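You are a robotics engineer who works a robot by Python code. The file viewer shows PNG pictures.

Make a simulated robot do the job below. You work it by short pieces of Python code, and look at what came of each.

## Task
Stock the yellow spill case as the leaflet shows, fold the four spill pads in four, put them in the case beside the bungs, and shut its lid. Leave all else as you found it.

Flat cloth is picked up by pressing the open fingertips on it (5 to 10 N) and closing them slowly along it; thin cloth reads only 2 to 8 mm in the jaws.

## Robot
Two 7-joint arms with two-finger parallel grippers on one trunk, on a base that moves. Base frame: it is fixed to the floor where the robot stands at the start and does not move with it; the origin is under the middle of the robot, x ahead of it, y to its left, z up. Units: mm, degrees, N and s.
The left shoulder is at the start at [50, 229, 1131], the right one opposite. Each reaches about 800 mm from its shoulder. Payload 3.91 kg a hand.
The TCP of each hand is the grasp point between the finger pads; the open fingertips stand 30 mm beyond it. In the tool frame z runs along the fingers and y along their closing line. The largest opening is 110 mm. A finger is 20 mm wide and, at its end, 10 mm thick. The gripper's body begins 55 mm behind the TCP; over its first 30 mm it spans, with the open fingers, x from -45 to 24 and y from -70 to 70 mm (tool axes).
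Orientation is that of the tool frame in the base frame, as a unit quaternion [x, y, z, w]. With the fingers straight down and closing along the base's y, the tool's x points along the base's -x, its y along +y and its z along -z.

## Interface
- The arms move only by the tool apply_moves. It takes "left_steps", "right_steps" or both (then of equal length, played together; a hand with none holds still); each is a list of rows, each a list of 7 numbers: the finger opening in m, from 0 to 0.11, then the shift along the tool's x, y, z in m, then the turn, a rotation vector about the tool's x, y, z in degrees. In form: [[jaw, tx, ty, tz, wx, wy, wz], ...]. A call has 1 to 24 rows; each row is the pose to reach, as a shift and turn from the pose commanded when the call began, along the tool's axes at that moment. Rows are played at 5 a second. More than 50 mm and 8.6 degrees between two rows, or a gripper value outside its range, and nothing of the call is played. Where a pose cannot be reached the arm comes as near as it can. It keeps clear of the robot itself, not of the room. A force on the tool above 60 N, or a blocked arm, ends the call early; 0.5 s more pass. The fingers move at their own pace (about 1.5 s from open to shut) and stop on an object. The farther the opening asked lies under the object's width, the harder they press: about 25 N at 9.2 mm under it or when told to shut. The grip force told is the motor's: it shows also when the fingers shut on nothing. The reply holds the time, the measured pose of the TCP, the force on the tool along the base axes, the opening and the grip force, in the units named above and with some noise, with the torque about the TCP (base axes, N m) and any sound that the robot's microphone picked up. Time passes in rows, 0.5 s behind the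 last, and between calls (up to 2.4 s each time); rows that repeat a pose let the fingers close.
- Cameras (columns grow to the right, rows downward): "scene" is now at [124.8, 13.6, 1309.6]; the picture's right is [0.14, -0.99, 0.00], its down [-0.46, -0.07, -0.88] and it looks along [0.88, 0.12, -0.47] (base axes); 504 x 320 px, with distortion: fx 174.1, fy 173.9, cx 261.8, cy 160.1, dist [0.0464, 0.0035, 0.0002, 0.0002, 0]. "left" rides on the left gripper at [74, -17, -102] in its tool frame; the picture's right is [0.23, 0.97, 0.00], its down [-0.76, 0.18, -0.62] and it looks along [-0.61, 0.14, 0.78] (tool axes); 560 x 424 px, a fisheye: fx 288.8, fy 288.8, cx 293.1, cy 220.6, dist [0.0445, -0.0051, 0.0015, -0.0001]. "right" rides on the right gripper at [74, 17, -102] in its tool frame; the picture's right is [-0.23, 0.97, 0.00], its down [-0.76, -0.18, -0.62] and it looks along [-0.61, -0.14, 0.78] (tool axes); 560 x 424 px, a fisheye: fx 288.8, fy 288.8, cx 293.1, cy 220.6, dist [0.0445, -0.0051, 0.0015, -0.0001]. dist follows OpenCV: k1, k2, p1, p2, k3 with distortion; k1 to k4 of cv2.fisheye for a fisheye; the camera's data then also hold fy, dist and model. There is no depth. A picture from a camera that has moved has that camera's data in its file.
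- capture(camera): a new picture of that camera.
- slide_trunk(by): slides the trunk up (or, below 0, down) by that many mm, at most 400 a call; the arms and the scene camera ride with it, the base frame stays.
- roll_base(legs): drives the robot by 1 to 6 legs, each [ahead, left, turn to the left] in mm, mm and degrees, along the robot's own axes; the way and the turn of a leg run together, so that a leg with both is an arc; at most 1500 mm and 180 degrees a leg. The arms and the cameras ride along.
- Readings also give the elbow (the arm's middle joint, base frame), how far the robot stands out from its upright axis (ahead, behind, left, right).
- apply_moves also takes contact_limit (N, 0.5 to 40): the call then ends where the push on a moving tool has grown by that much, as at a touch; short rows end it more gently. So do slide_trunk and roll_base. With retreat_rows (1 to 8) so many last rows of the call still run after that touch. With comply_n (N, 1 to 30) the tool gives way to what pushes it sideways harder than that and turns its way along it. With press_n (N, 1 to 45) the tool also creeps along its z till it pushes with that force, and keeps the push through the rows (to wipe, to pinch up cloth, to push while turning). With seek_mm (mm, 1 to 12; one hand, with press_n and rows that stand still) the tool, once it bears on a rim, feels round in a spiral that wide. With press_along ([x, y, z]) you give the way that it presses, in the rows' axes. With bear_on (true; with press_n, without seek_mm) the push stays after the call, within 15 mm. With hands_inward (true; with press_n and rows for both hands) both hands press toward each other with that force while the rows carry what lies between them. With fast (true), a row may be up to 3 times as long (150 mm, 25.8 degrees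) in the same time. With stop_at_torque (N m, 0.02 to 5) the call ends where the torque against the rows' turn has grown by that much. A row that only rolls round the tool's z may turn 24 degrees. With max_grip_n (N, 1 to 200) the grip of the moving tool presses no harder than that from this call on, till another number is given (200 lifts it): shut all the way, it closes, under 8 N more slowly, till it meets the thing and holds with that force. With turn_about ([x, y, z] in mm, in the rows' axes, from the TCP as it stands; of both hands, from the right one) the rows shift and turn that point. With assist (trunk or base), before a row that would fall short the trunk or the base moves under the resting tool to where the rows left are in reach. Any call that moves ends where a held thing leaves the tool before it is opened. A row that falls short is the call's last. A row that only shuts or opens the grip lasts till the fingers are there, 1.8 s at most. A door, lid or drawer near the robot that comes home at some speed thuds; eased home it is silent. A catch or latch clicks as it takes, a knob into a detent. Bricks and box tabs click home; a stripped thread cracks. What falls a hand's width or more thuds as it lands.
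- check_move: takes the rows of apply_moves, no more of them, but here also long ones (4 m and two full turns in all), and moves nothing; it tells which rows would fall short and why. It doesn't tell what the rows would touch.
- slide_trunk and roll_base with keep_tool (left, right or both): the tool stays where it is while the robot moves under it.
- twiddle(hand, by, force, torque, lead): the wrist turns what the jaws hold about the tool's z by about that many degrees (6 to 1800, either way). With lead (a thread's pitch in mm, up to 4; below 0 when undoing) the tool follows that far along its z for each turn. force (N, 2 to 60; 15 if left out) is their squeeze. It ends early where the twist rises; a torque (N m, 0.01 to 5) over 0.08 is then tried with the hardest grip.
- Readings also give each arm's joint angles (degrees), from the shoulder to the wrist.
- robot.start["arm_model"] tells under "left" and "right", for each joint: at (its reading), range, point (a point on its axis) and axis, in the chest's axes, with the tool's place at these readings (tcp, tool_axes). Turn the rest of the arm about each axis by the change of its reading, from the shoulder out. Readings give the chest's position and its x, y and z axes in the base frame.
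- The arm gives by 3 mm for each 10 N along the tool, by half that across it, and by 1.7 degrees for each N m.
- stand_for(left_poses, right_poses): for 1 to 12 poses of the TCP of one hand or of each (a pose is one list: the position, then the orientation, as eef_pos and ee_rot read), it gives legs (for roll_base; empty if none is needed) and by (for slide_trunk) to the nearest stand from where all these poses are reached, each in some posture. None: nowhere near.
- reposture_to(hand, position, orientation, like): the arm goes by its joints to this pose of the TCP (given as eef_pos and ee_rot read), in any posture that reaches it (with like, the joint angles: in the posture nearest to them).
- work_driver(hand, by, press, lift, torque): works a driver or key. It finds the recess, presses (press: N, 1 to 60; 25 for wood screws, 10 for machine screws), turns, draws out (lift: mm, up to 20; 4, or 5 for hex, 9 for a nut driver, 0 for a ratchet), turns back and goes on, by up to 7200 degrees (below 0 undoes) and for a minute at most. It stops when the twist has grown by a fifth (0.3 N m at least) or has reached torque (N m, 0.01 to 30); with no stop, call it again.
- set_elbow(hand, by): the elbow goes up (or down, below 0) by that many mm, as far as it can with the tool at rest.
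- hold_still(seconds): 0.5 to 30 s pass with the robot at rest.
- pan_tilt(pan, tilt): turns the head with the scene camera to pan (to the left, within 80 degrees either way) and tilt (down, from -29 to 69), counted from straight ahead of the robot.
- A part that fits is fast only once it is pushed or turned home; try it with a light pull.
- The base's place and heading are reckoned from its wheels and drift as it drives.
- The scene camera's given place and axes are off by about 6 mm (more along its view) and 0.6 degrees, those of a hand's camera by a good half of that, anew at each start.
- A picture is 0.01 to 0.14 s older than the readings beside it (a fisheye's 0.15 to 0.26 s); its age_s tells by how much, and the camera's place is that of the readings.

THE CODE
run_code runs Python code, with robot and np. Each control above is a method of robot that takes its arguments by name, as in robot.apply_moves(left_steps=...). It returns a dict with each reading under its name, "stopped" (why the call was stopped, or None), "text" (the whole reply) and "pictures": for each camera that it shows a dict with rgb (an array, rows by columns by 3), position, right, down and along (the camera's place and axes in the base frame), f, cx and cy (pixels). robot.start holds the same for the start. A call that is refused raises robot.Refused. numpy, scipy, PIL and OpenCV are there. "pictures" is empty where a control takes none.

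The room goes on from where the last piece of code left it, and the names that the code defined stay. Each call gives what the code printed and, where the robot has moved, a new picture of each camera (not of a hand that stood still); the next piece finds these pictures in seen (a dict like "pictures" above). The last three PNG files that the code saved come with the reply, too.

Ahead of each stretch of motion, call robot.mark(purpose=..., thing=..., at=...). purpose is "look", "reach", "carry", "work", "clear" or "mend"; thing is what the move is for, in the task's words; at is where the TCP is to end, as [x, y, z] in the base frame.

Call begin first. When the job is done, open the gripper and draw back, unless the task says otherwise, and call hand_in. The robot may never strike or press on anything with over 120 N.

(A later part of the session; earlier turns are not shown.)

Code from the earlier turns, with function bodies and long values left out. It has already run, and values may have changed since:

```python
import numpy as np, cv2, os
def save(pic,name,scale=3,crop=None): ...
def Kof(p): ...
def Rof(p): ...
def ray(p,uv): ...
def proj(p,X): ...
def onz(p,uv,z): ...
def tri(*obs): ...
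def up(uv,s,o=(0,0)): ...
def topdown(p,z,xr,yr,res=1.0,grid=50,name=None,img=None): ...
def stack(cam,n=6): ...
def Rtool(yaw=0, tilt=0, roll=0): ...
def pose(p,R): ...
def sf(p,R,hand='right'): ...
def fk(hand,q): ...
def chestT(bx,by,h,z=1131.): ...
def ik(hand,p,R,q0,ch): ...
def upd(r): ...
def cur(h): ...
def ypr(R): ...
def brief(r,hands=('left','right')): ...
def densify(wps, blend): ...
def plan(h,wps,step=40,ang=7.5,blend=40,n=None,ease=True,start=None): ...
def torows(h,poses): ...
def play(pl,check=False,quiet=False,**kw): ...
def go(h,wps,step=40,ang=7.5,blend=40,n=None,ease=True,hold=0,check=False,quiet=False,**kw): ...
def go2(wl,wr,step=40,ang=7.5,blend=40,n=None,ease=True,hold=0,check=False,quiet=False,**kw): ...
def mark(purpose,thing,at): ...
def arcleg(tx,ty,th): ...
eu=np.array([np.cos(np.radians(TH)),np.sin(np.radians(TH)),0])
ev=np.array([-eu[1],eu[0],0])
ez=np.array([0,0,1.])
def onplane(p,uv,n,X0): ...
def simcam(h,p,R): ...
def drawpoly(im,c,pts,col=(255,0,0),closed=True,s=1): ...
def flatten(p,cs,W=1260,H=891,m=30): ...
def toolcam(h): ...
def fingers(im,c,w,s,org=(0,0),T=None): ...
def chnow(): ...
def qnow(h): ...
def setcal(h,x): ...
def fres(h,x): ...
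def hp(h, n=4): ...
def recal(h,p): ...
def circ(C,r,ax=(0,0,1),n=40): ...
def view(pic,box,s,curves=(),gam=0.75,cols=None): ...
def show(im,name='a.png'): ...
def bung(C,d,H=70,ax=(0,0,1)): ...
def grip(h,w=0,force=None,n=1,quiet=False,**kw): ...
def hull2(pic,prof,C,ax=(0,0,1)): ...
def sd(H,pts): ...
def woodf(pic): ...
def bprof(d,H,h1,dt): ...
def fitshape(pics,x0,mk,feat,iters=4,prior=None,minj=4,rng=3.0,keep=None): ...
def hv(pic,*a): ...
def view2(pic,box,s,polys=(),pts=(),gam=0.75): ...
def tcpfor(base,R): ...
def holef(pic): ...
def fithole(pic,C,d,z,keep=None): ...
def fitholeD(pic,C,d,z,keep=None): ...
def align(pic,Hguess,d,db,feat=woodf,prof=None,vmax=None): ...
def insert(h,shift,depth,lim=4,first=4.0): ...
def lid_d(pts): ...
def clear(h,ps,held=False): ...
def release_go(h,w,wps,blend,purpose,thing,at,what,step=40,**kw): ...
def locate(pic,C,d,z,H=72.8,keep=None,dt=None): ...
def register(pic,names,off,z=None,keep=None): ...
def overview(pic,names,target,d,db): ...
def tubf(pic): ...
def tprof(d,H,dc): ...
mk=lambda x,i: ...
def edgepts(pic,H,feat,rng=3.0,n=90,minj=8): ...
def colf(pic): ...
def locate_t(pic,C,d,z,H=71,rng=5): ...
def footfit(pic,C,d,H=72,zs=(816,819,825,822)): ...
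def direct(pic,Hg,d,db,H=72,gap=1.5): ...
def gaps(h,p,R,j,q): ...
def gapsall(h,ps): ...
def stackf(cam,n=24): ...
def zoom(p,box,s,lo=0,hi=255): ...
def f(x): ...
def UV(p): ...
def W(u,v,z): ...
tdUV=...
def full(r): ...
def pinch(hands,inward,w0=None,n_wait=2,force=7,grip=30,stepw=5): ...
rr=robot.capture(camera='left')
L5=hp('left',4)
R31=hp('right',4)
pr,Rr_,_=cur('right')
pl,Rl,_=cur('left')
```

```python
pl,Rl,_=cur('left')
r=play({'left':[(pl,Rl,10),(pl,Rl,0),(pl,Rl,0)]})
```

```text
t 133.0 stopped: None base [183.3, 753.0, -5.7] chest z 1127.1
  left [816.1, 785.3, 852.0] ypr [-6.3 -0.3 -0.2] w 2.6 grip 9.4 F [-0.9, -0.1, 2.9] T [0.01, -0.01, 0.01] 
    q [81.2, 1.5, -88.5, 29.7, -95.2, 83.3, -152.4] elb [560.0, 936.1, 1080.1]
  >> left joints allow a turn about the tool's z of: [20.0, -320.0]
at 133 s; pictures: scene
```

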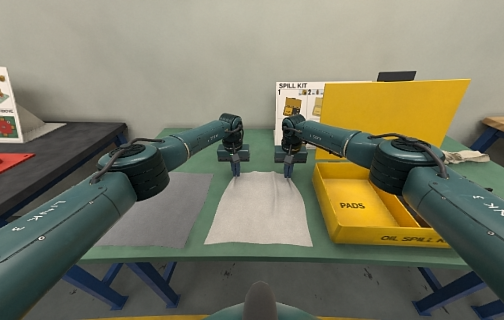

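```python
def tipW(h):
    p,R,_=cur(h); return UV(p+R.apply([0,0,30]))
def tipP(u,v,z,R): return W(u,v,z)-R.apply([0,0,30])
sc10=stackf('scene',6)
def showUV(p,z,ur,vr,res=0.4,grid=20,name='a.png',gam=0.9): show(tdUV(p,z,ur,vr,res,grid,gam),name)
showUV(sc10,820,(400,780),(560,980),0.35)
print(tipW('left'),tipW('right'))
ZT={'left':822.,'right':817.}
def foldwps(h,t0,uend,vend,zend=30,tilt=35,yaw=-6.3,peak=104):
    L_=t0[0]-uend; out=[]
    for f,dz,tl in ((0.085,0.44,0.1),(0.32,0.92,0.35),(0.54,1.0,0.55),(0.79,0.78,0.8),(1.0,None,1.0)):
        R=Rtool(yaw,tilt*tl); out.append((tipP(t0[0]-L_*f,t0[1]+(vend-t0[1])*f,ZT[h]+(zend if dz is None else peak*dz),R),R,0))
    return out
tl_,tr_=tipW('left'),tipW('right')
wl=foldwps('left',tl_,476,tl_[1]+10); wr=foldwps('right',tr_,472,tr_[1]+3)
r=go2(wl,wr,step=22,blend=25,check=True)
```

```text
[726.3 868.7 822. ] [719.9 670.1 817. ]
17 rows; every row is in reach
at 133 s; pictures: scene, a.png
```

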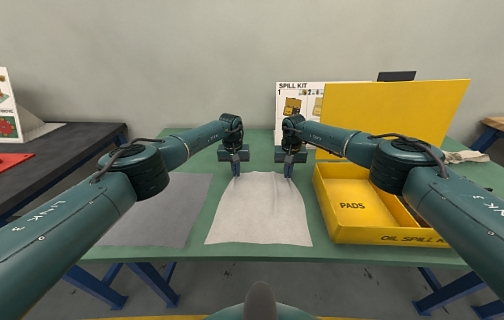

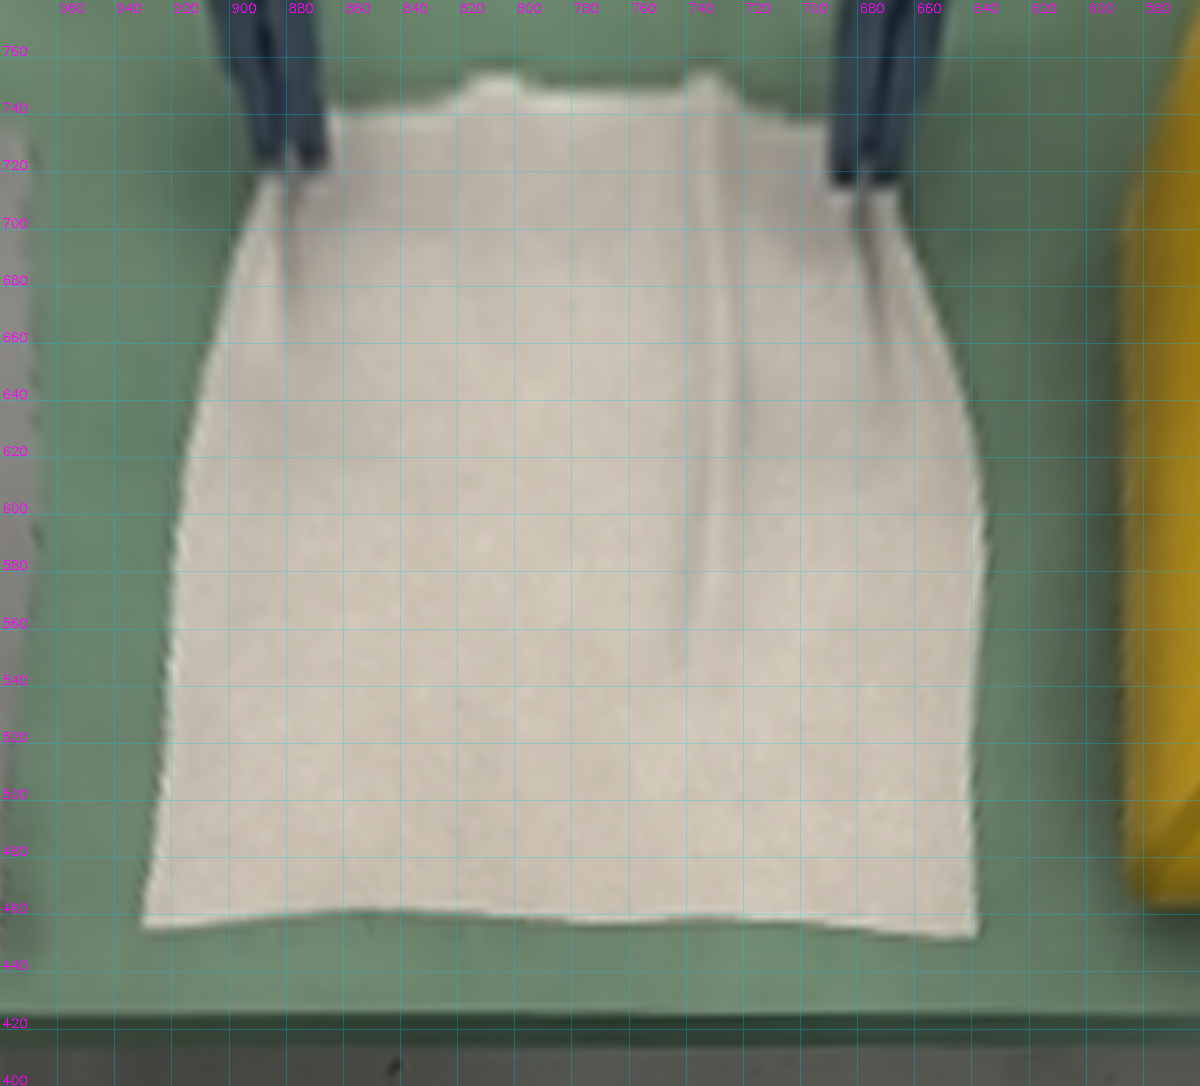

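```python
wl=foldwps('left',tl_,486,tl_[1]+11); wr=foldwps('right',tr_,481,tr_[1]+1)
mark("work","white spill pad: first fold",wl[-1][0])
r=go2(wl,wr,step=22,blend=25)
sc11=stackf('scene',6); L6=hp('left',4); R32=hp('right',4)
save(sc11,'a.png',6,(150,130,370,290))
```

```text
t 136.6 stopped: None base [183.3, 753.0, -5.7] chest z 1126.9
  left [560.5, 823.2, 872.5] ypr [-6.3 34.9  0. ] w 2.6 grip 9.6 F [-0.1, 0.8, -0.4] T [-0.06, -0.03, -0.06] 
    q [78.9, 37.1, -103.7, 136.9, -145.2, 90.6, -76.7] elb [523.8, 1124.0, 1071.9]
  right [533.8, 616.6, 868.6] ypr [-6.2 34.6  0.1] w 2.4 grip 24.6 F [-0.3, 0.5, 0.0] T [-0.01, 0.01, 0.01] 
    q [86.4, 33.6, -111.9, 137.2, -142.9, 88.1, -68.1] elb [464.2, 340.0, 1102.9]
  >> left joints allow a turn about the tool's z of: [140.0, -280.0]
  >> right joints allow a turn about the tool's z of: [270.0, -140.0]
at 137 s; pictures: scene, right, left, a.png
```

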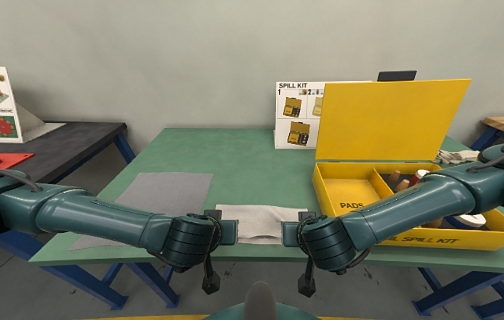

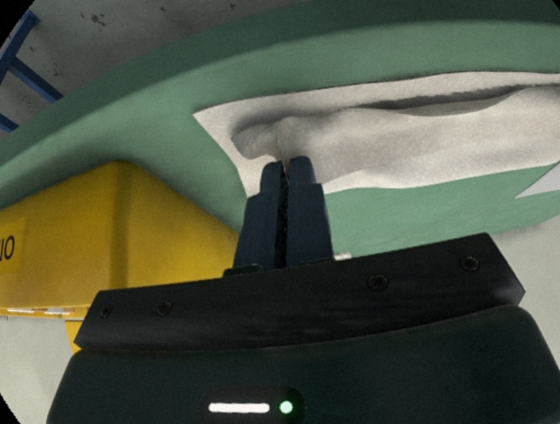

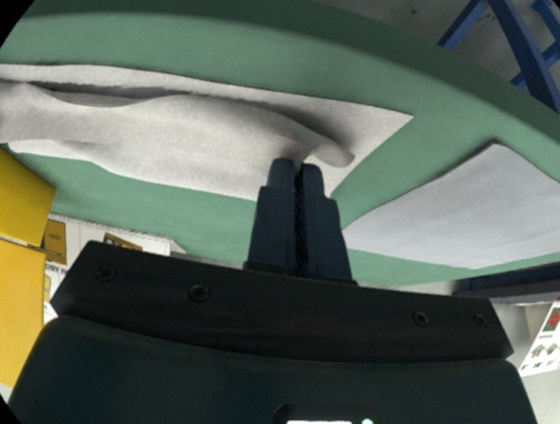

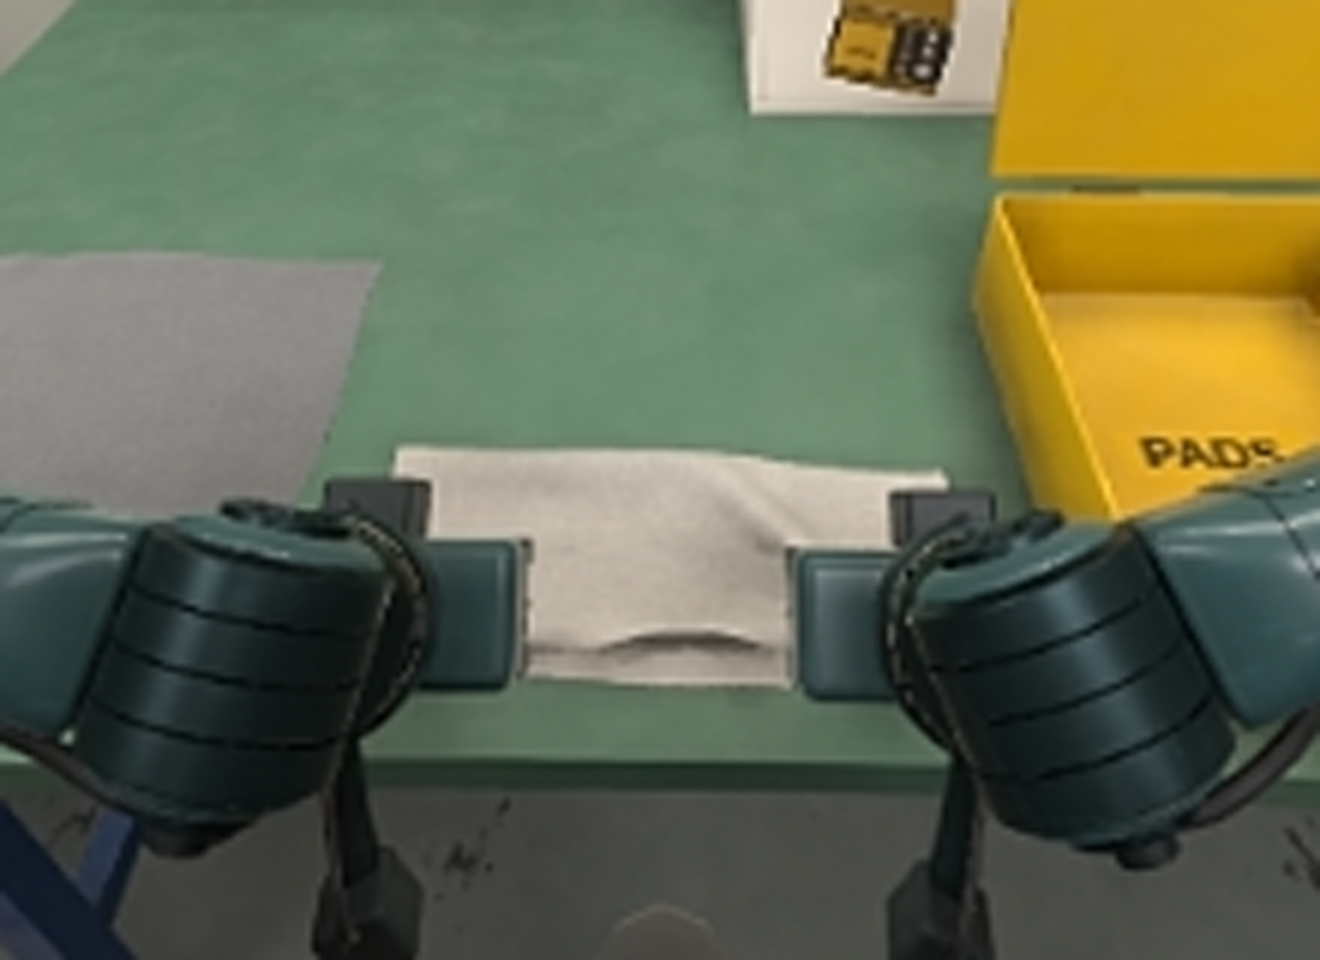

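```python
L6=hp('left',4); R32=hp('right',4)
show(np.vstack([view(L6,(100,50,440,230),4,gam=1),view(R32,(170,50,510,230),4,gam=1)]),'a.png')
print('lower corners',UV(onz(L6,(414,116.5),822)),UV(onz(R32,(193,114),817)))
print('lower edge L',[UV(onz(L6,uv,822)) for uv in [(300,97),(200,80),(100,66),(10,64)]])
print('lower edge R',[UV(onz(R32,uv,817)) for uv in [(290,92),(390,80),(490,72)]])
print(tipW('left'),tipW('right'))
showUV(sc11,820,(400,680),(560,980),0.35,name='b.png')
```

```text
lower corners [443.6 926.  822. ] [446.2 632.2 817. ]
lower edge L [array([451.8, 872.9, 822. ]), array([452.5, 826.7, 822. ]), array([449. , 775.2, 822. ]), array([447. , 711.2, 822. ])]
lower edge R [array([448.8, 680.5, 817. ]), array([452.7, 728.8, 817. ]), array([453.4, 785.8, 817. ])]
[485.5 878.9 847.9] [481.1 670.7 843.9]
at 137 s; pictures: a.png, b.png
```

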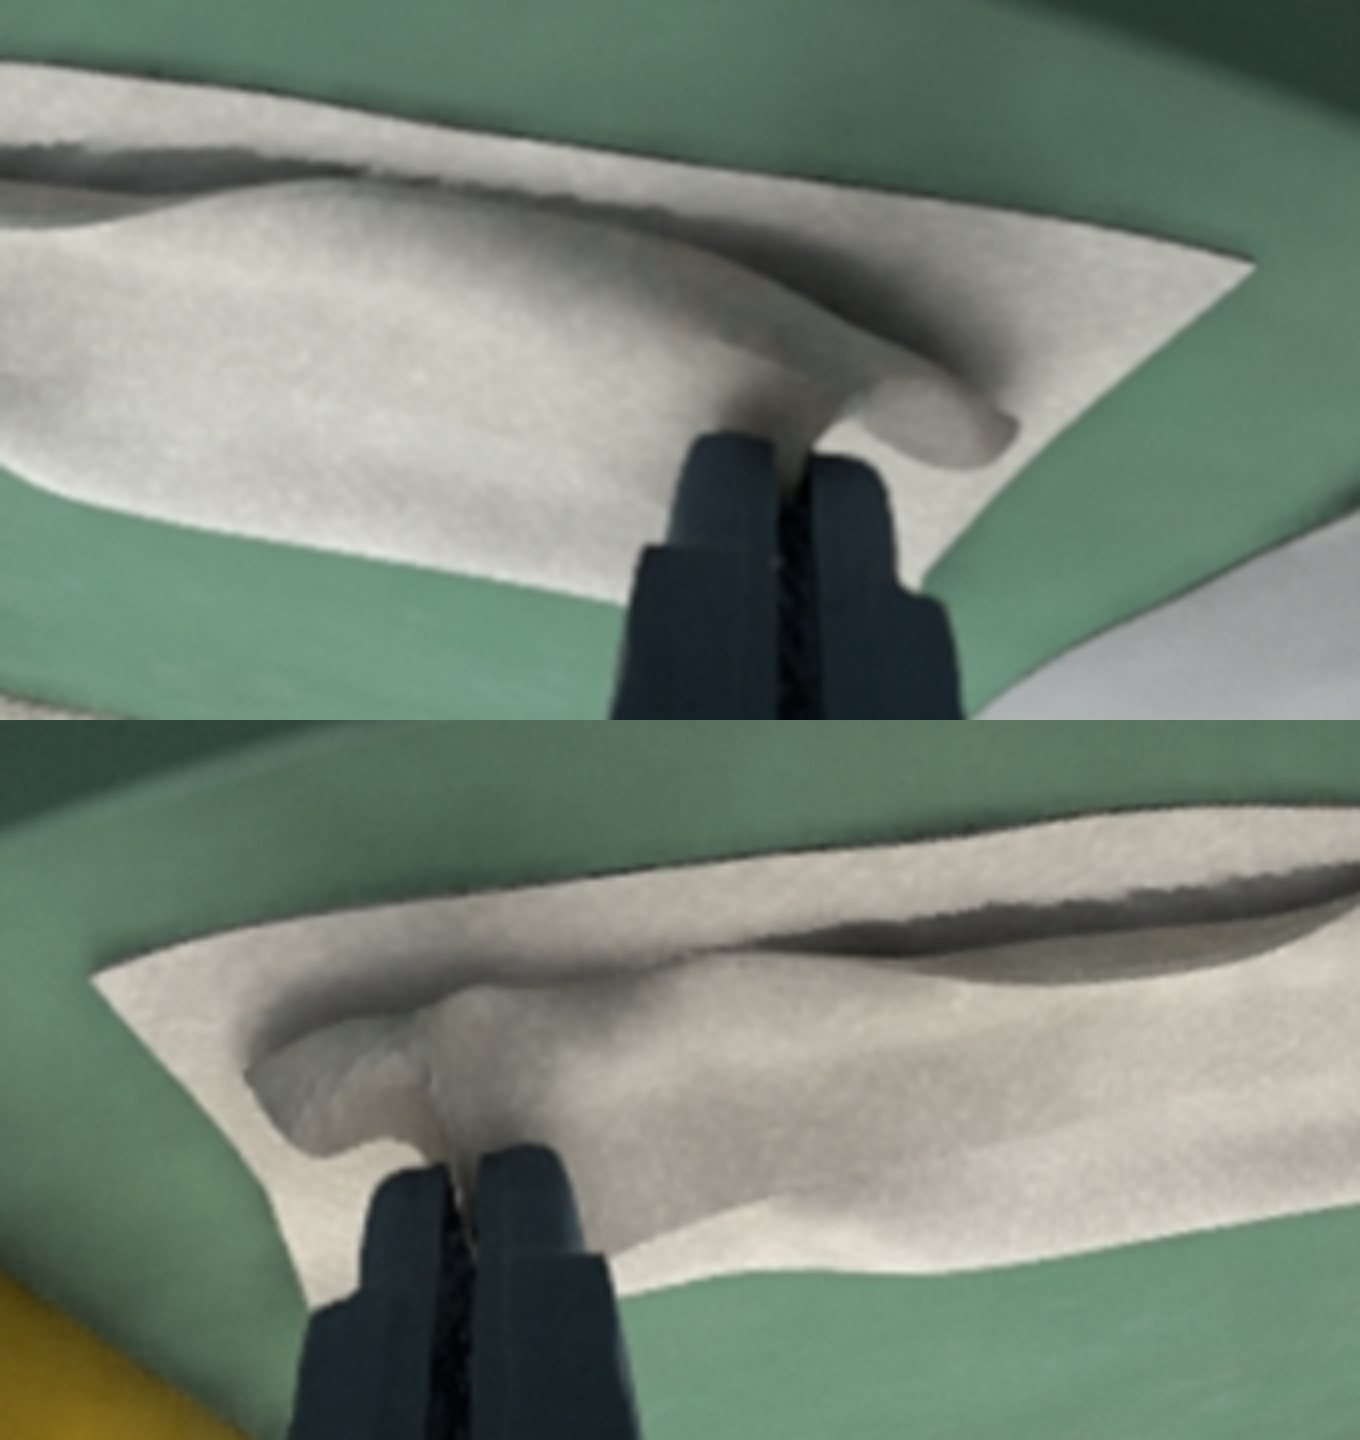

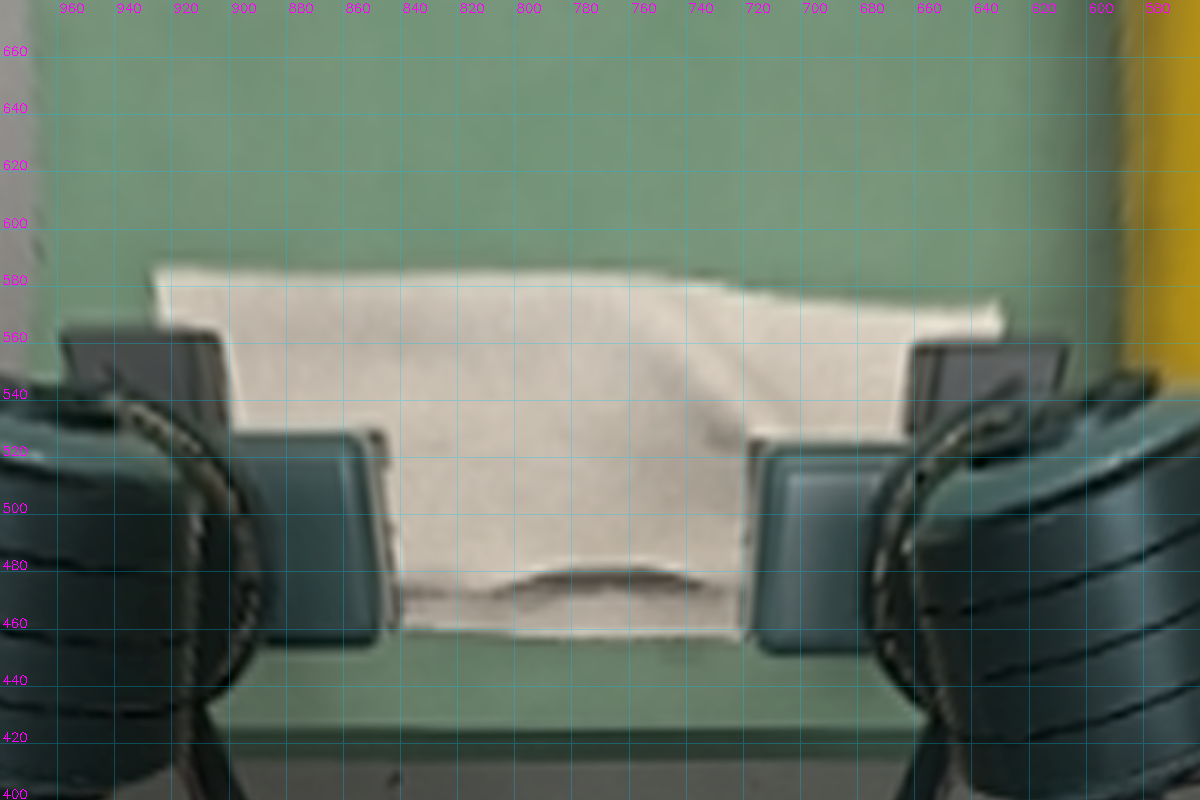

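```python
c0,Rc0=chnow()
for back in (0,80,150,220):
  for dz in (0,-100):
    ch=(c0-back*eu+dz*ez,Rc0); s=''
    for h,v in (('left',879),('right',671)):
        q=qnow(h)
        for tilt in (45,55,65,75,85,95):
            R=Rtool(-6.3,tilt); q,ep,er,J=ik(h,tipP(475,v,860,R),R,q,ch)
            if ep>2 or er>1: break
            last=(tilt,q.round(),UV(J[3]).round())
        else: pass
        s+=f' {h} {last if tilt>45 or (ep<=2 and er<=1) else None}'
    print(back,dz,s)
```

```text
0 0  left (55, array([  97.,   17., -136.,  142., -162.,  100.,  -41.]), array([ 448., 1079., 1149.])) right (65, array([  97.,    2., -145.,  140., -162.,  111.,  -25.]), array([ 465.,  543., 1148.]))
0 -100  left None right None
80 0  left (55, array([  99.,   25., -131.,  131., -162.,   84.,  -53.]), array([ 353., 1120., 1157.])) right (65, array([ 104.,    8., -145.,  129., -162.,   93.,  -31.]), array([ 378.,  515., 1188.]))
80 -100  left (75, array([ 118.,    9., -144.,  139., -162.,   97.,  -30.]), array([ 348., 1037., 1159.])) right (75, array([ 114.,   12., -140.,  138., -162.,  101.,  -35.]), array([ 361.,  495., 1140.]))
150 0  left (55, array([  91.,   31., -119.,  118., -162.,   75.,  -69.]), array([ 272., 1147., 1121.])) right (55, array([  89.,   31., -117.,  118., -162.,   78.,  -70.]), array([ 281.,  399., 1112.]))
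150 -100  left (65, array([  99.,   34., -115.,  127., -162.,   82.,  -70.]), array([ 262., 1159., 1062.])) right (75, array([ 119.,   10., -145.,  127., -162.,   85.,  -34.]), array([ 281.,  500., 1163.]))
220 0  left (55, array([  79.,   32., -103.,  103., -162.,   68.,  -86.]), array([ 195., 1150., 1071.])) right (65, array([ 106.,   11., -145.,  105., -162.,   66.,  -41.]), array([ 235.,  497., 1194.]))
220 -100  left (65, array([  92.,   34., -107.,  112., -162.,   73.,  -81.]), array([ 195., 1158., 1033.])) right (75, array([ 118.,   11., -145.,  113., -162.,   73.,  -39.]), array([ 214.,  494., 1155.]))
at 137 s; pictures: none, as the robot has not moved
```

```python
def wp(h,u,v,dz,tilt,yaw=-6.3,j=0):
    R=Rtool(yaw,tilt); return (tipP(u,v,ZT[h]+dz,R),R,j)
wl=[wp('left',540,880,88,46),wp('left',497,881,36,56)]
wr=[wp('right',538,670,88,46),wp('right',495,670,36,56)]
r=go2(wl,wr,step=20,blend=25,check=True)
if 'every row' in r['text']:
    mark("mend","white spill pad: turn the hem out",wl[-1][0])
    r=go2(wl,wr,step=20,blend=25)
    sc11=stackf('scene',6); L6=hp('left',4); R32=hp('right',4)
    show(np.vstack([view(L6,(100,30,440,230),4,gam=1),view(R32,(170,30,510,230),4,gam=1)]),'a.png')
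    showUV(sc11,820,(400,680),(560,980),0.35,name='b.png')
```

```text
8 rows; every row is in reach
t 139.3 stopped: None base [183.3, 753.0, -5.7] chest z 1126.6
  left [563.8, 825.2, 874.6] ypr [-6.3 56.4  0.1] w 2.6 grip 9.7 F [-0.4, 0.3, -0.2] T [-0.01, -0.04, -0.03] 
    q [98.2, 18.2, -136.9, 139.3, -163.8, 96.2, -42.2] elb [560.0, 1032.1, 1155.2]
  right [539.7, 615.2, 869.8] ypr [-6.6 56.1  0.4] w 2.4 grip 24.9 F [-0.4, 0.8, 0.2] T [0.0, 0.07, -0.03] 
    q [94.2, 19.0, -134.0, 138.6, -164.0, 99.2, -44.0] elb [500.9, 406.0, 1135.1]
  >> left joints allow a turn about the tool's z of: [140.0, -210.0]
  >> right joints allow a turn about the tool's z of: [210.0, -150.0]
at 139 s; pictures: scene, right, left, a.png, b.png
```

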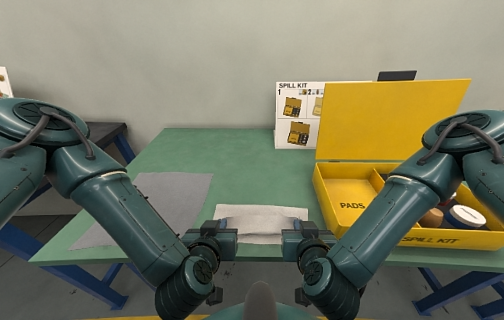

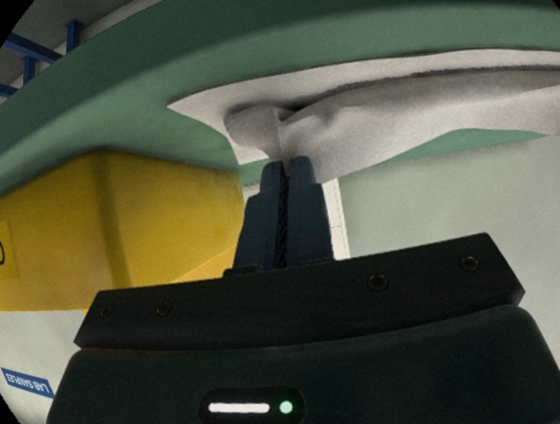

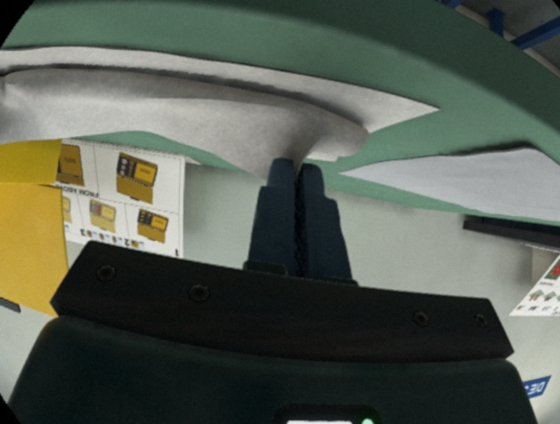

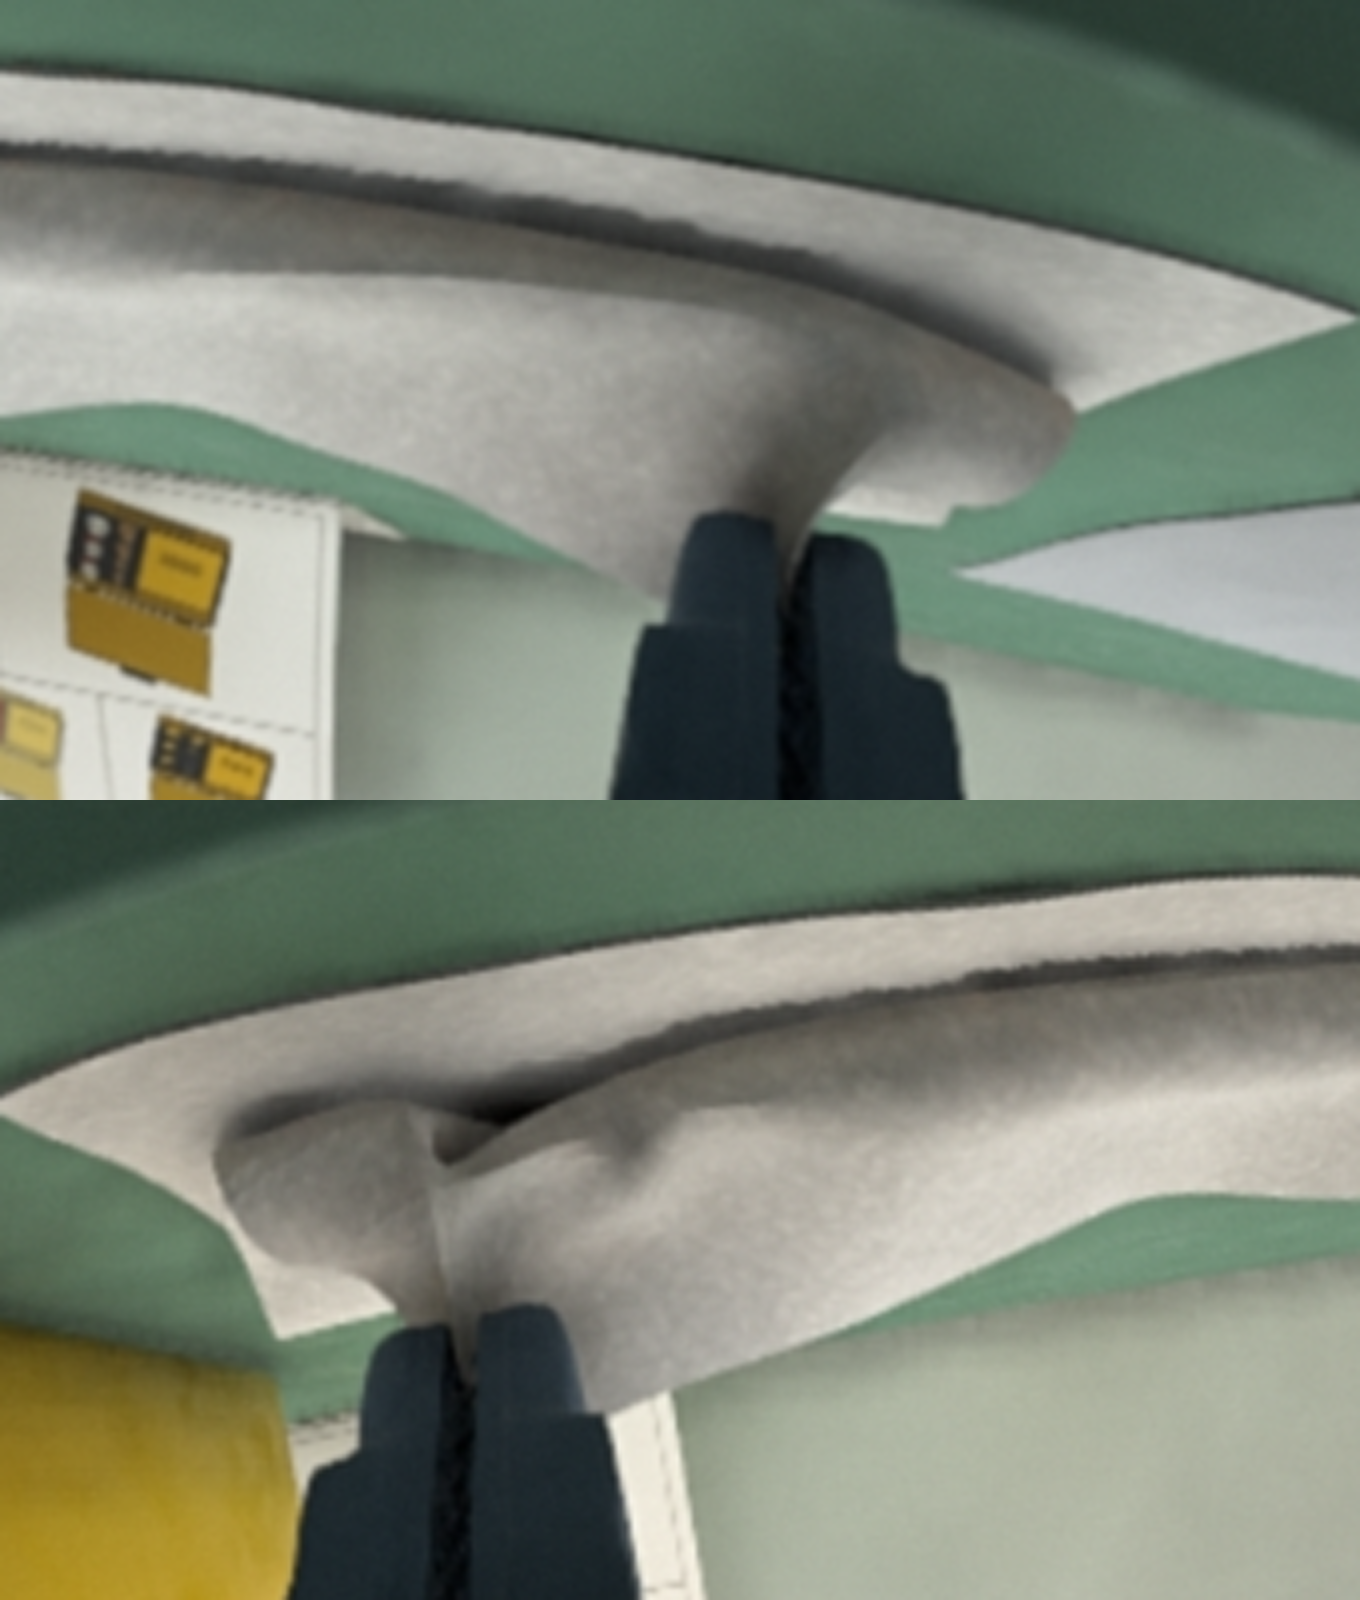

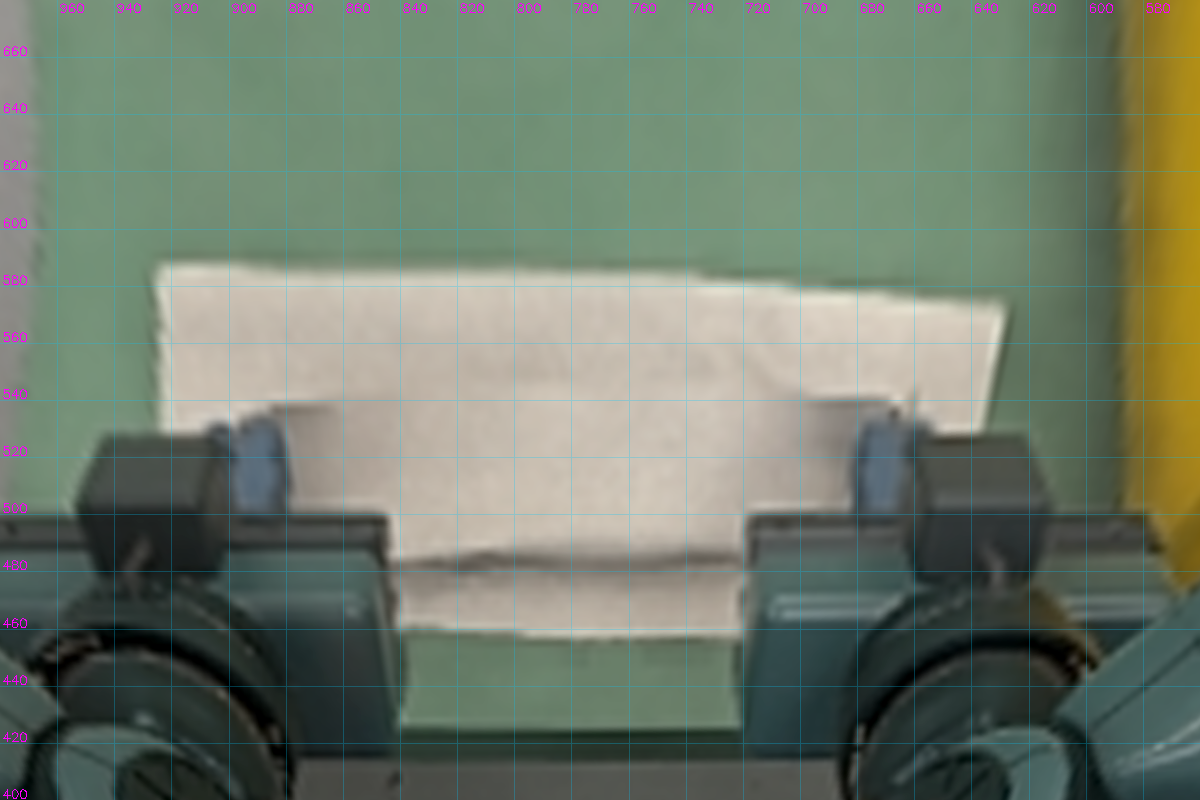

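```python
wl=[wp('left',545,880,85,46),wp('left',610,879,104,30),wp('left',685,879,70,10),wp('left',724,878,18,1),wp('left',729,878,2,0)]
wr=[wp('right',541,671,85,46),wp('right',605,673,104,30),wp('right',680,674,70,10),wp('right',719,675,18,1),wp('right',724,675,2,0)]
r=go2(wl,wr,step=24,blend=25,check=True)
if 'every row' in r['text']:
    mark("mend","white spill pad: lay it flat again",wl[-1][0])
    r=go2(wl,wr,step=24,blend=25)
    sc12=stackf('scene',6); showUV(sc12,820,(400,780),(560,980),0.35)
```

```text
15 rows; every row is in reach
t 142.9 stopped: None base [183.3, 753.1, -5.7] chest z 1126.6
  left [819.3, 793.4, 852.9] ypr [-6.3 -0.1 -0.1] w 2.6 grip 9.1 F [0.0, -0.1, 0.1] T [0.04, 0.02, 0.0] 
    q [88.0, 1.4, -114.1, 30.8, -69.8, 76.3, -153.5] elb [563.0, 937.0, 1108.0]
  right [791.6, 592.7, 848.0] ypr [-6.3  0.1 -0.2] w 2.4 grip 25.1 F [-0.1, 0.1, -0.3] T [-0.01, 0.01, 0.01] 
    q [87.5, 5.0, -109.8, 37.8, -75.7, 75.9, -147.7] elb [520.0, 483.1, 1105.7]
  >> left joints allow a turn about the tool's z of: [20.0, -330.0]
  >> right joints allow a turn about the tool's z of: [320.0, -20.0]
at 143 s; pictures: scene, right, left, a.png
```

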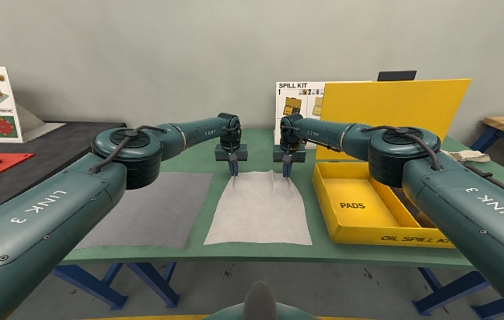

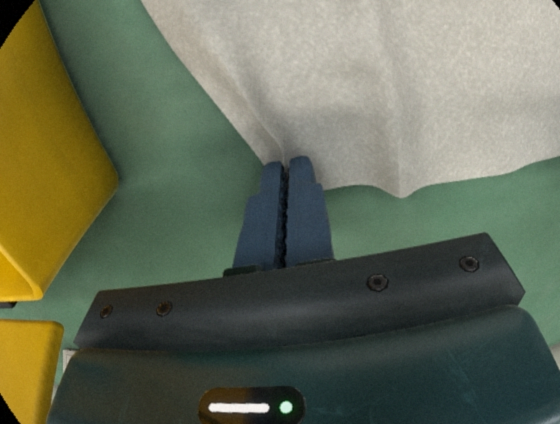

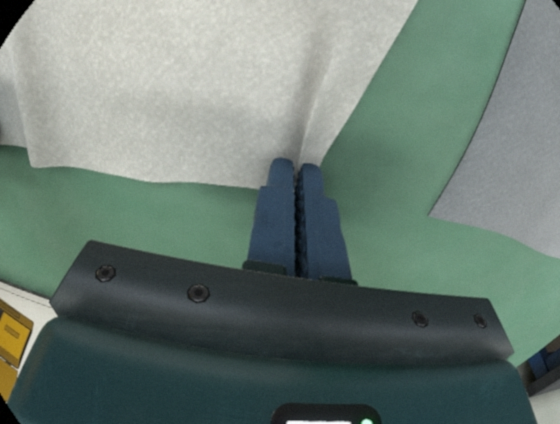

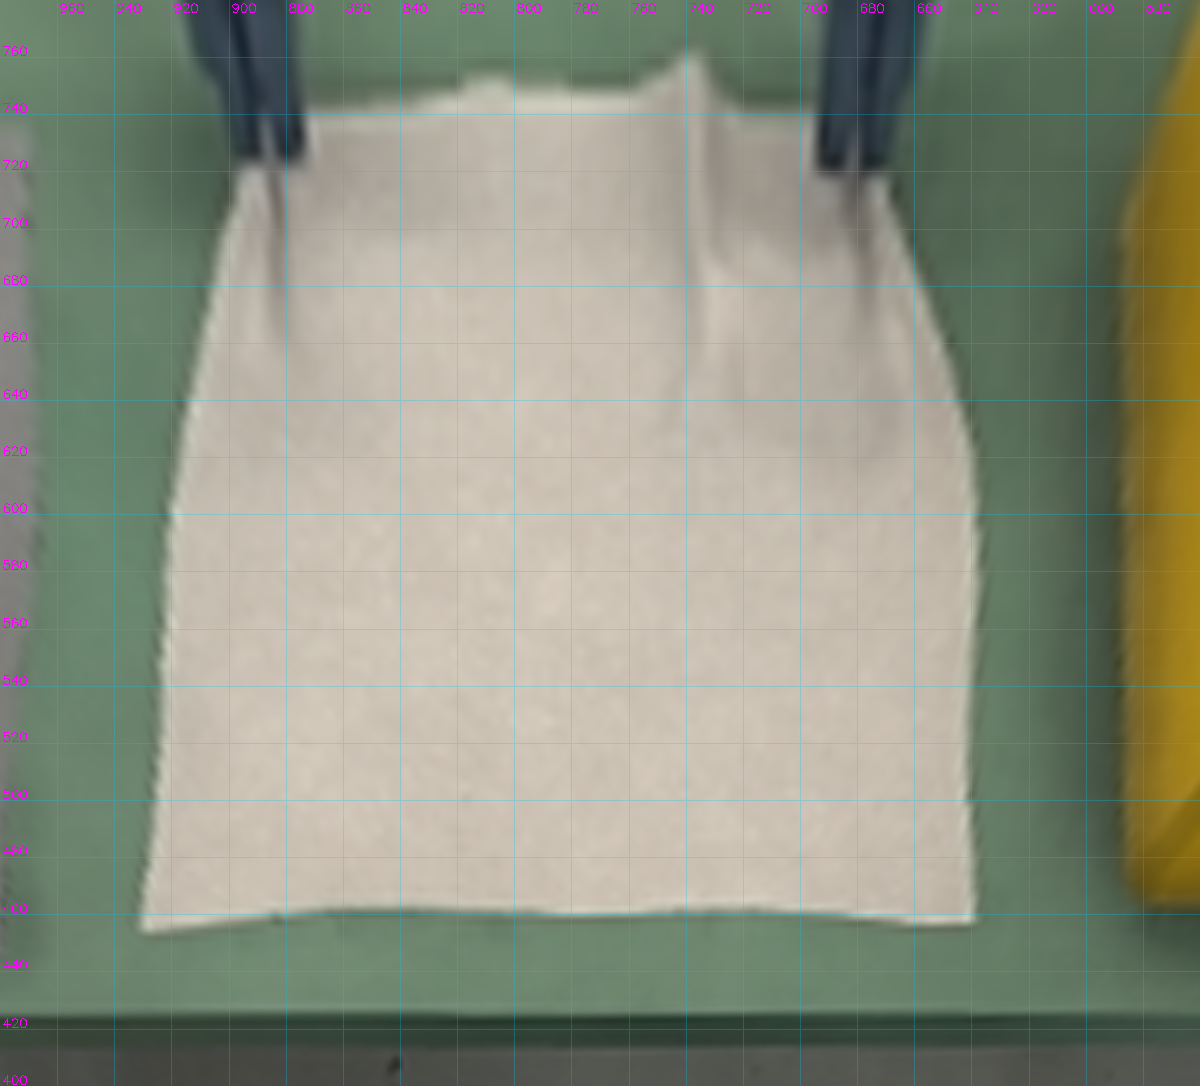

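```python
pl,Rl,_=cur('left'); pr,Rr_,_=cur('right')
seq=[(3,0),(6,0),(9,14),(13,25),(16,36)]
mark("mend","white spill pad: smooth the pleats",pl+16*ev)
r=play({'left':[(pl+a*ev,Rl,w) for a,w in seq],'right':[(pr-a*ev,Rr_,w) for a,w in seq]},press_n=3)
sc12=stackf('scene',6); showUV(sc12,820,(400,780),(560,980),0.35)
L7=hp('left',4); R33=hp('right',4)
show(np.hstack([tdUV(L7,822,(670,790),(830,990),0.2),tdUV(R33,817,(670,790),(560,720),0.2)]),'b.png')
```

```text
t 144.4 stopped: None base [183.3, 753.0, -5.7] chest z 1126.6
  left [820.9, 808.9, 852.4] ypr [-6.3 -0.1 -0. ] w 35.9 grip 0.0 F [-0.5, -0.3, 2.0] T [-0.03, -0.02, 0.0] 
    q [88.4, 3.9, -114.2, 33.1, -70.1, 75.8, -153.8] elb [565.0, 949.9, 1110.1]
  right [790.6, 576.4, 847.0] ypr [-6.3  0.  -0.2] w 35.9 grip 0.0 F [-0.2, 1.2, 2.2] T [-0.1, 0.02, 0.0] 
    q [87.6, 7.4, -109.8, 39.4, -75.9, 75.6, -148.5] elb [518.0, 470.0, 1107.0]
  >> left joints allow a turn about the tool's z of: [20.0, -330.0]
  >> right joints allow a turn about the tool's z of: [320.0, -20.0]
at 145 s; pictures: scene, right, left, a.png, b.png
```

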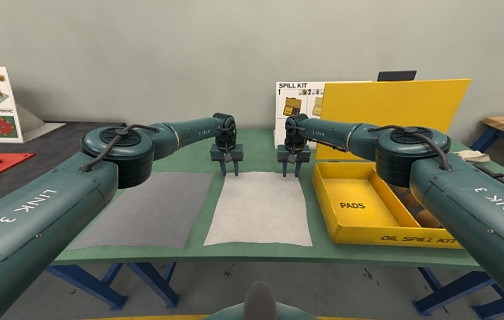

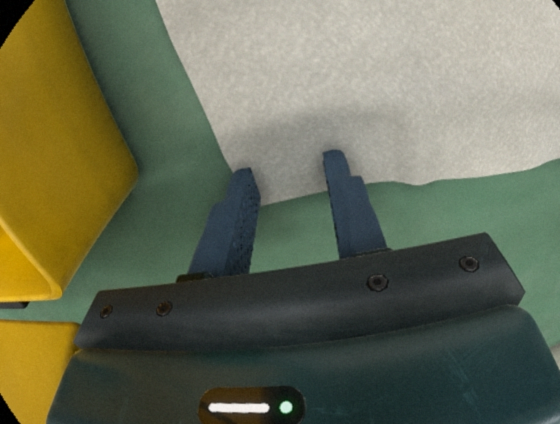

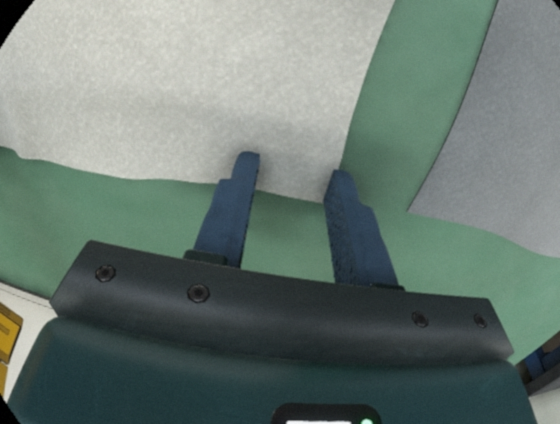

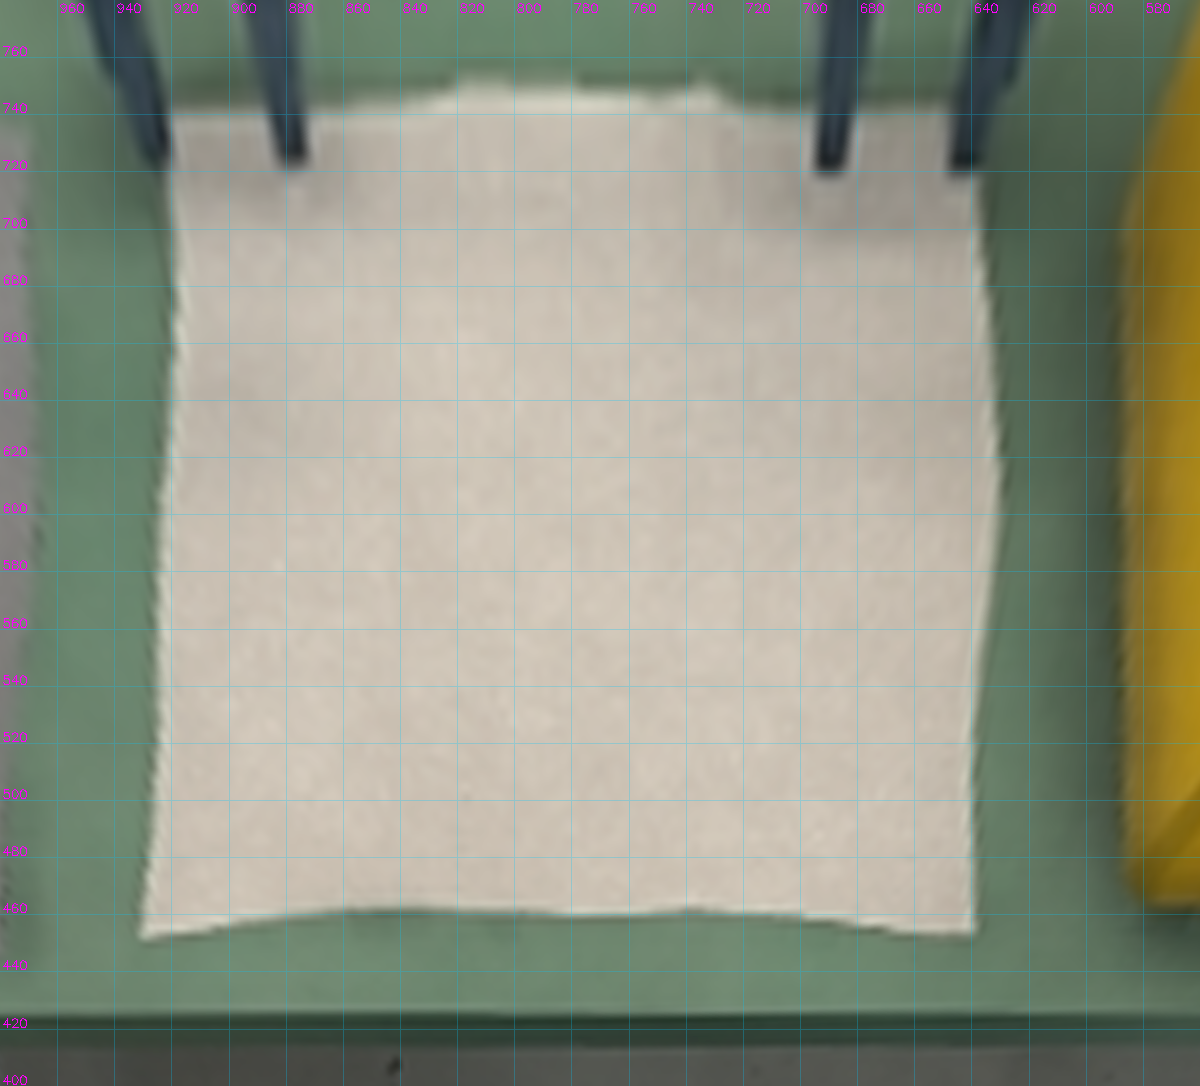

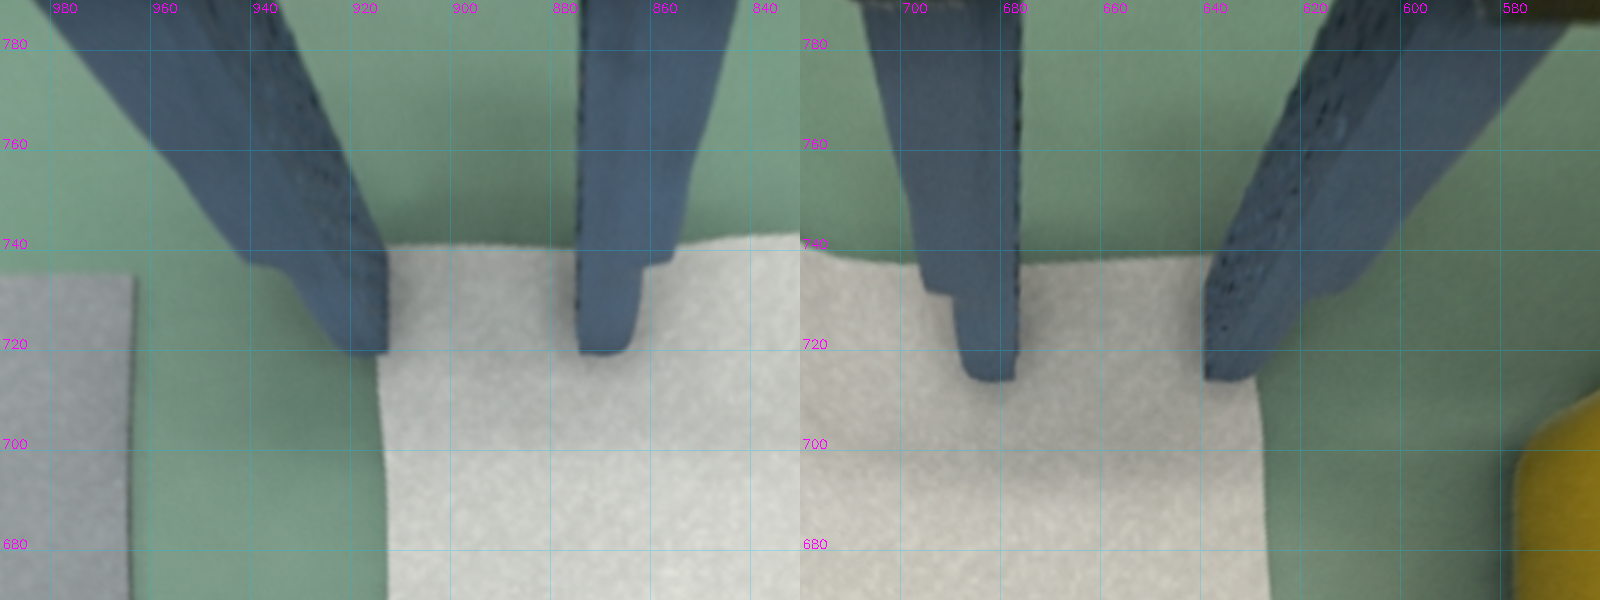

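```python
YL,YR=83.7,-96.3
wl=[wp('left',728,896,22,0,-3,34),wp('left',712,906,32,0,38,30),wp('left',720,902,18,0,YL-3,27),wp('left',721,901,7,0,YL,26)]
wr=[wp('right',722,663,22,0,-9,34),wp('right',702,678,32,0,-50,30),wp('right',716,650,18,0,YR+3,27),wp('right',718.5,645,7,0,YR,26)]
gapsall('right',plan('right',wr,step=24,ang=8,blend=15))
r=go2(wl,wr,step=24,ang=8,blend=15,check=True)
if 'every row' in r['text']:
    mark("reach","white spill pad, far corners",wl[-1][0])
    r=go2(wl,wr,step=24,ang=8,blend=15)
    L7=hp('left',4); R33=hp('right',4)
    show(np.hstack([tdUV(L7,822,(670,790),(830,990),0.2),tdUV(R33,817,(670,790),(560,720),0.2)]),'b.png')
```

```text
min body/cam/arm gap [17. 90. 17.] ik 0.0 q7 -145.0 -57.0
13 rows; every row is in reach
t 147.9 stopped: None base [183.3, 753.0, -5.7] chest z 1126.9
  left [814.4, 817.5, 857.4] ypr [83.5  0.4  0.1] w 26.8 grip 0.1 F [0.0, 0.3, -0.3] T [-0.03, 0.0, 0.0] 
    q [92.4, 6.4, -121.4, 40.1, -64.1, 72.8, -62.0] elb [566.0, 965.0, 1128.9]
  right [783.3, 563.9, 852.8] ypr [-96.5   0.1  -0.2] w 23.8 grip 0.1 F [-0.1, 0.3, -0.1] T [-0.04, 0.0, 0.01] 
    q [90.9, 10.3, -115.2, 44.8, -71.0, 73.4, -57.5] elb [516.0, 454.0, 1122.9]
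  >> left joints allow a turn about the tool's z of: [110.0, -240.0]
  >> right joints allow a turn about the tool's z of: [230.0, -110.0]
at 148 s; pictures: scene, right, left, b.png
```

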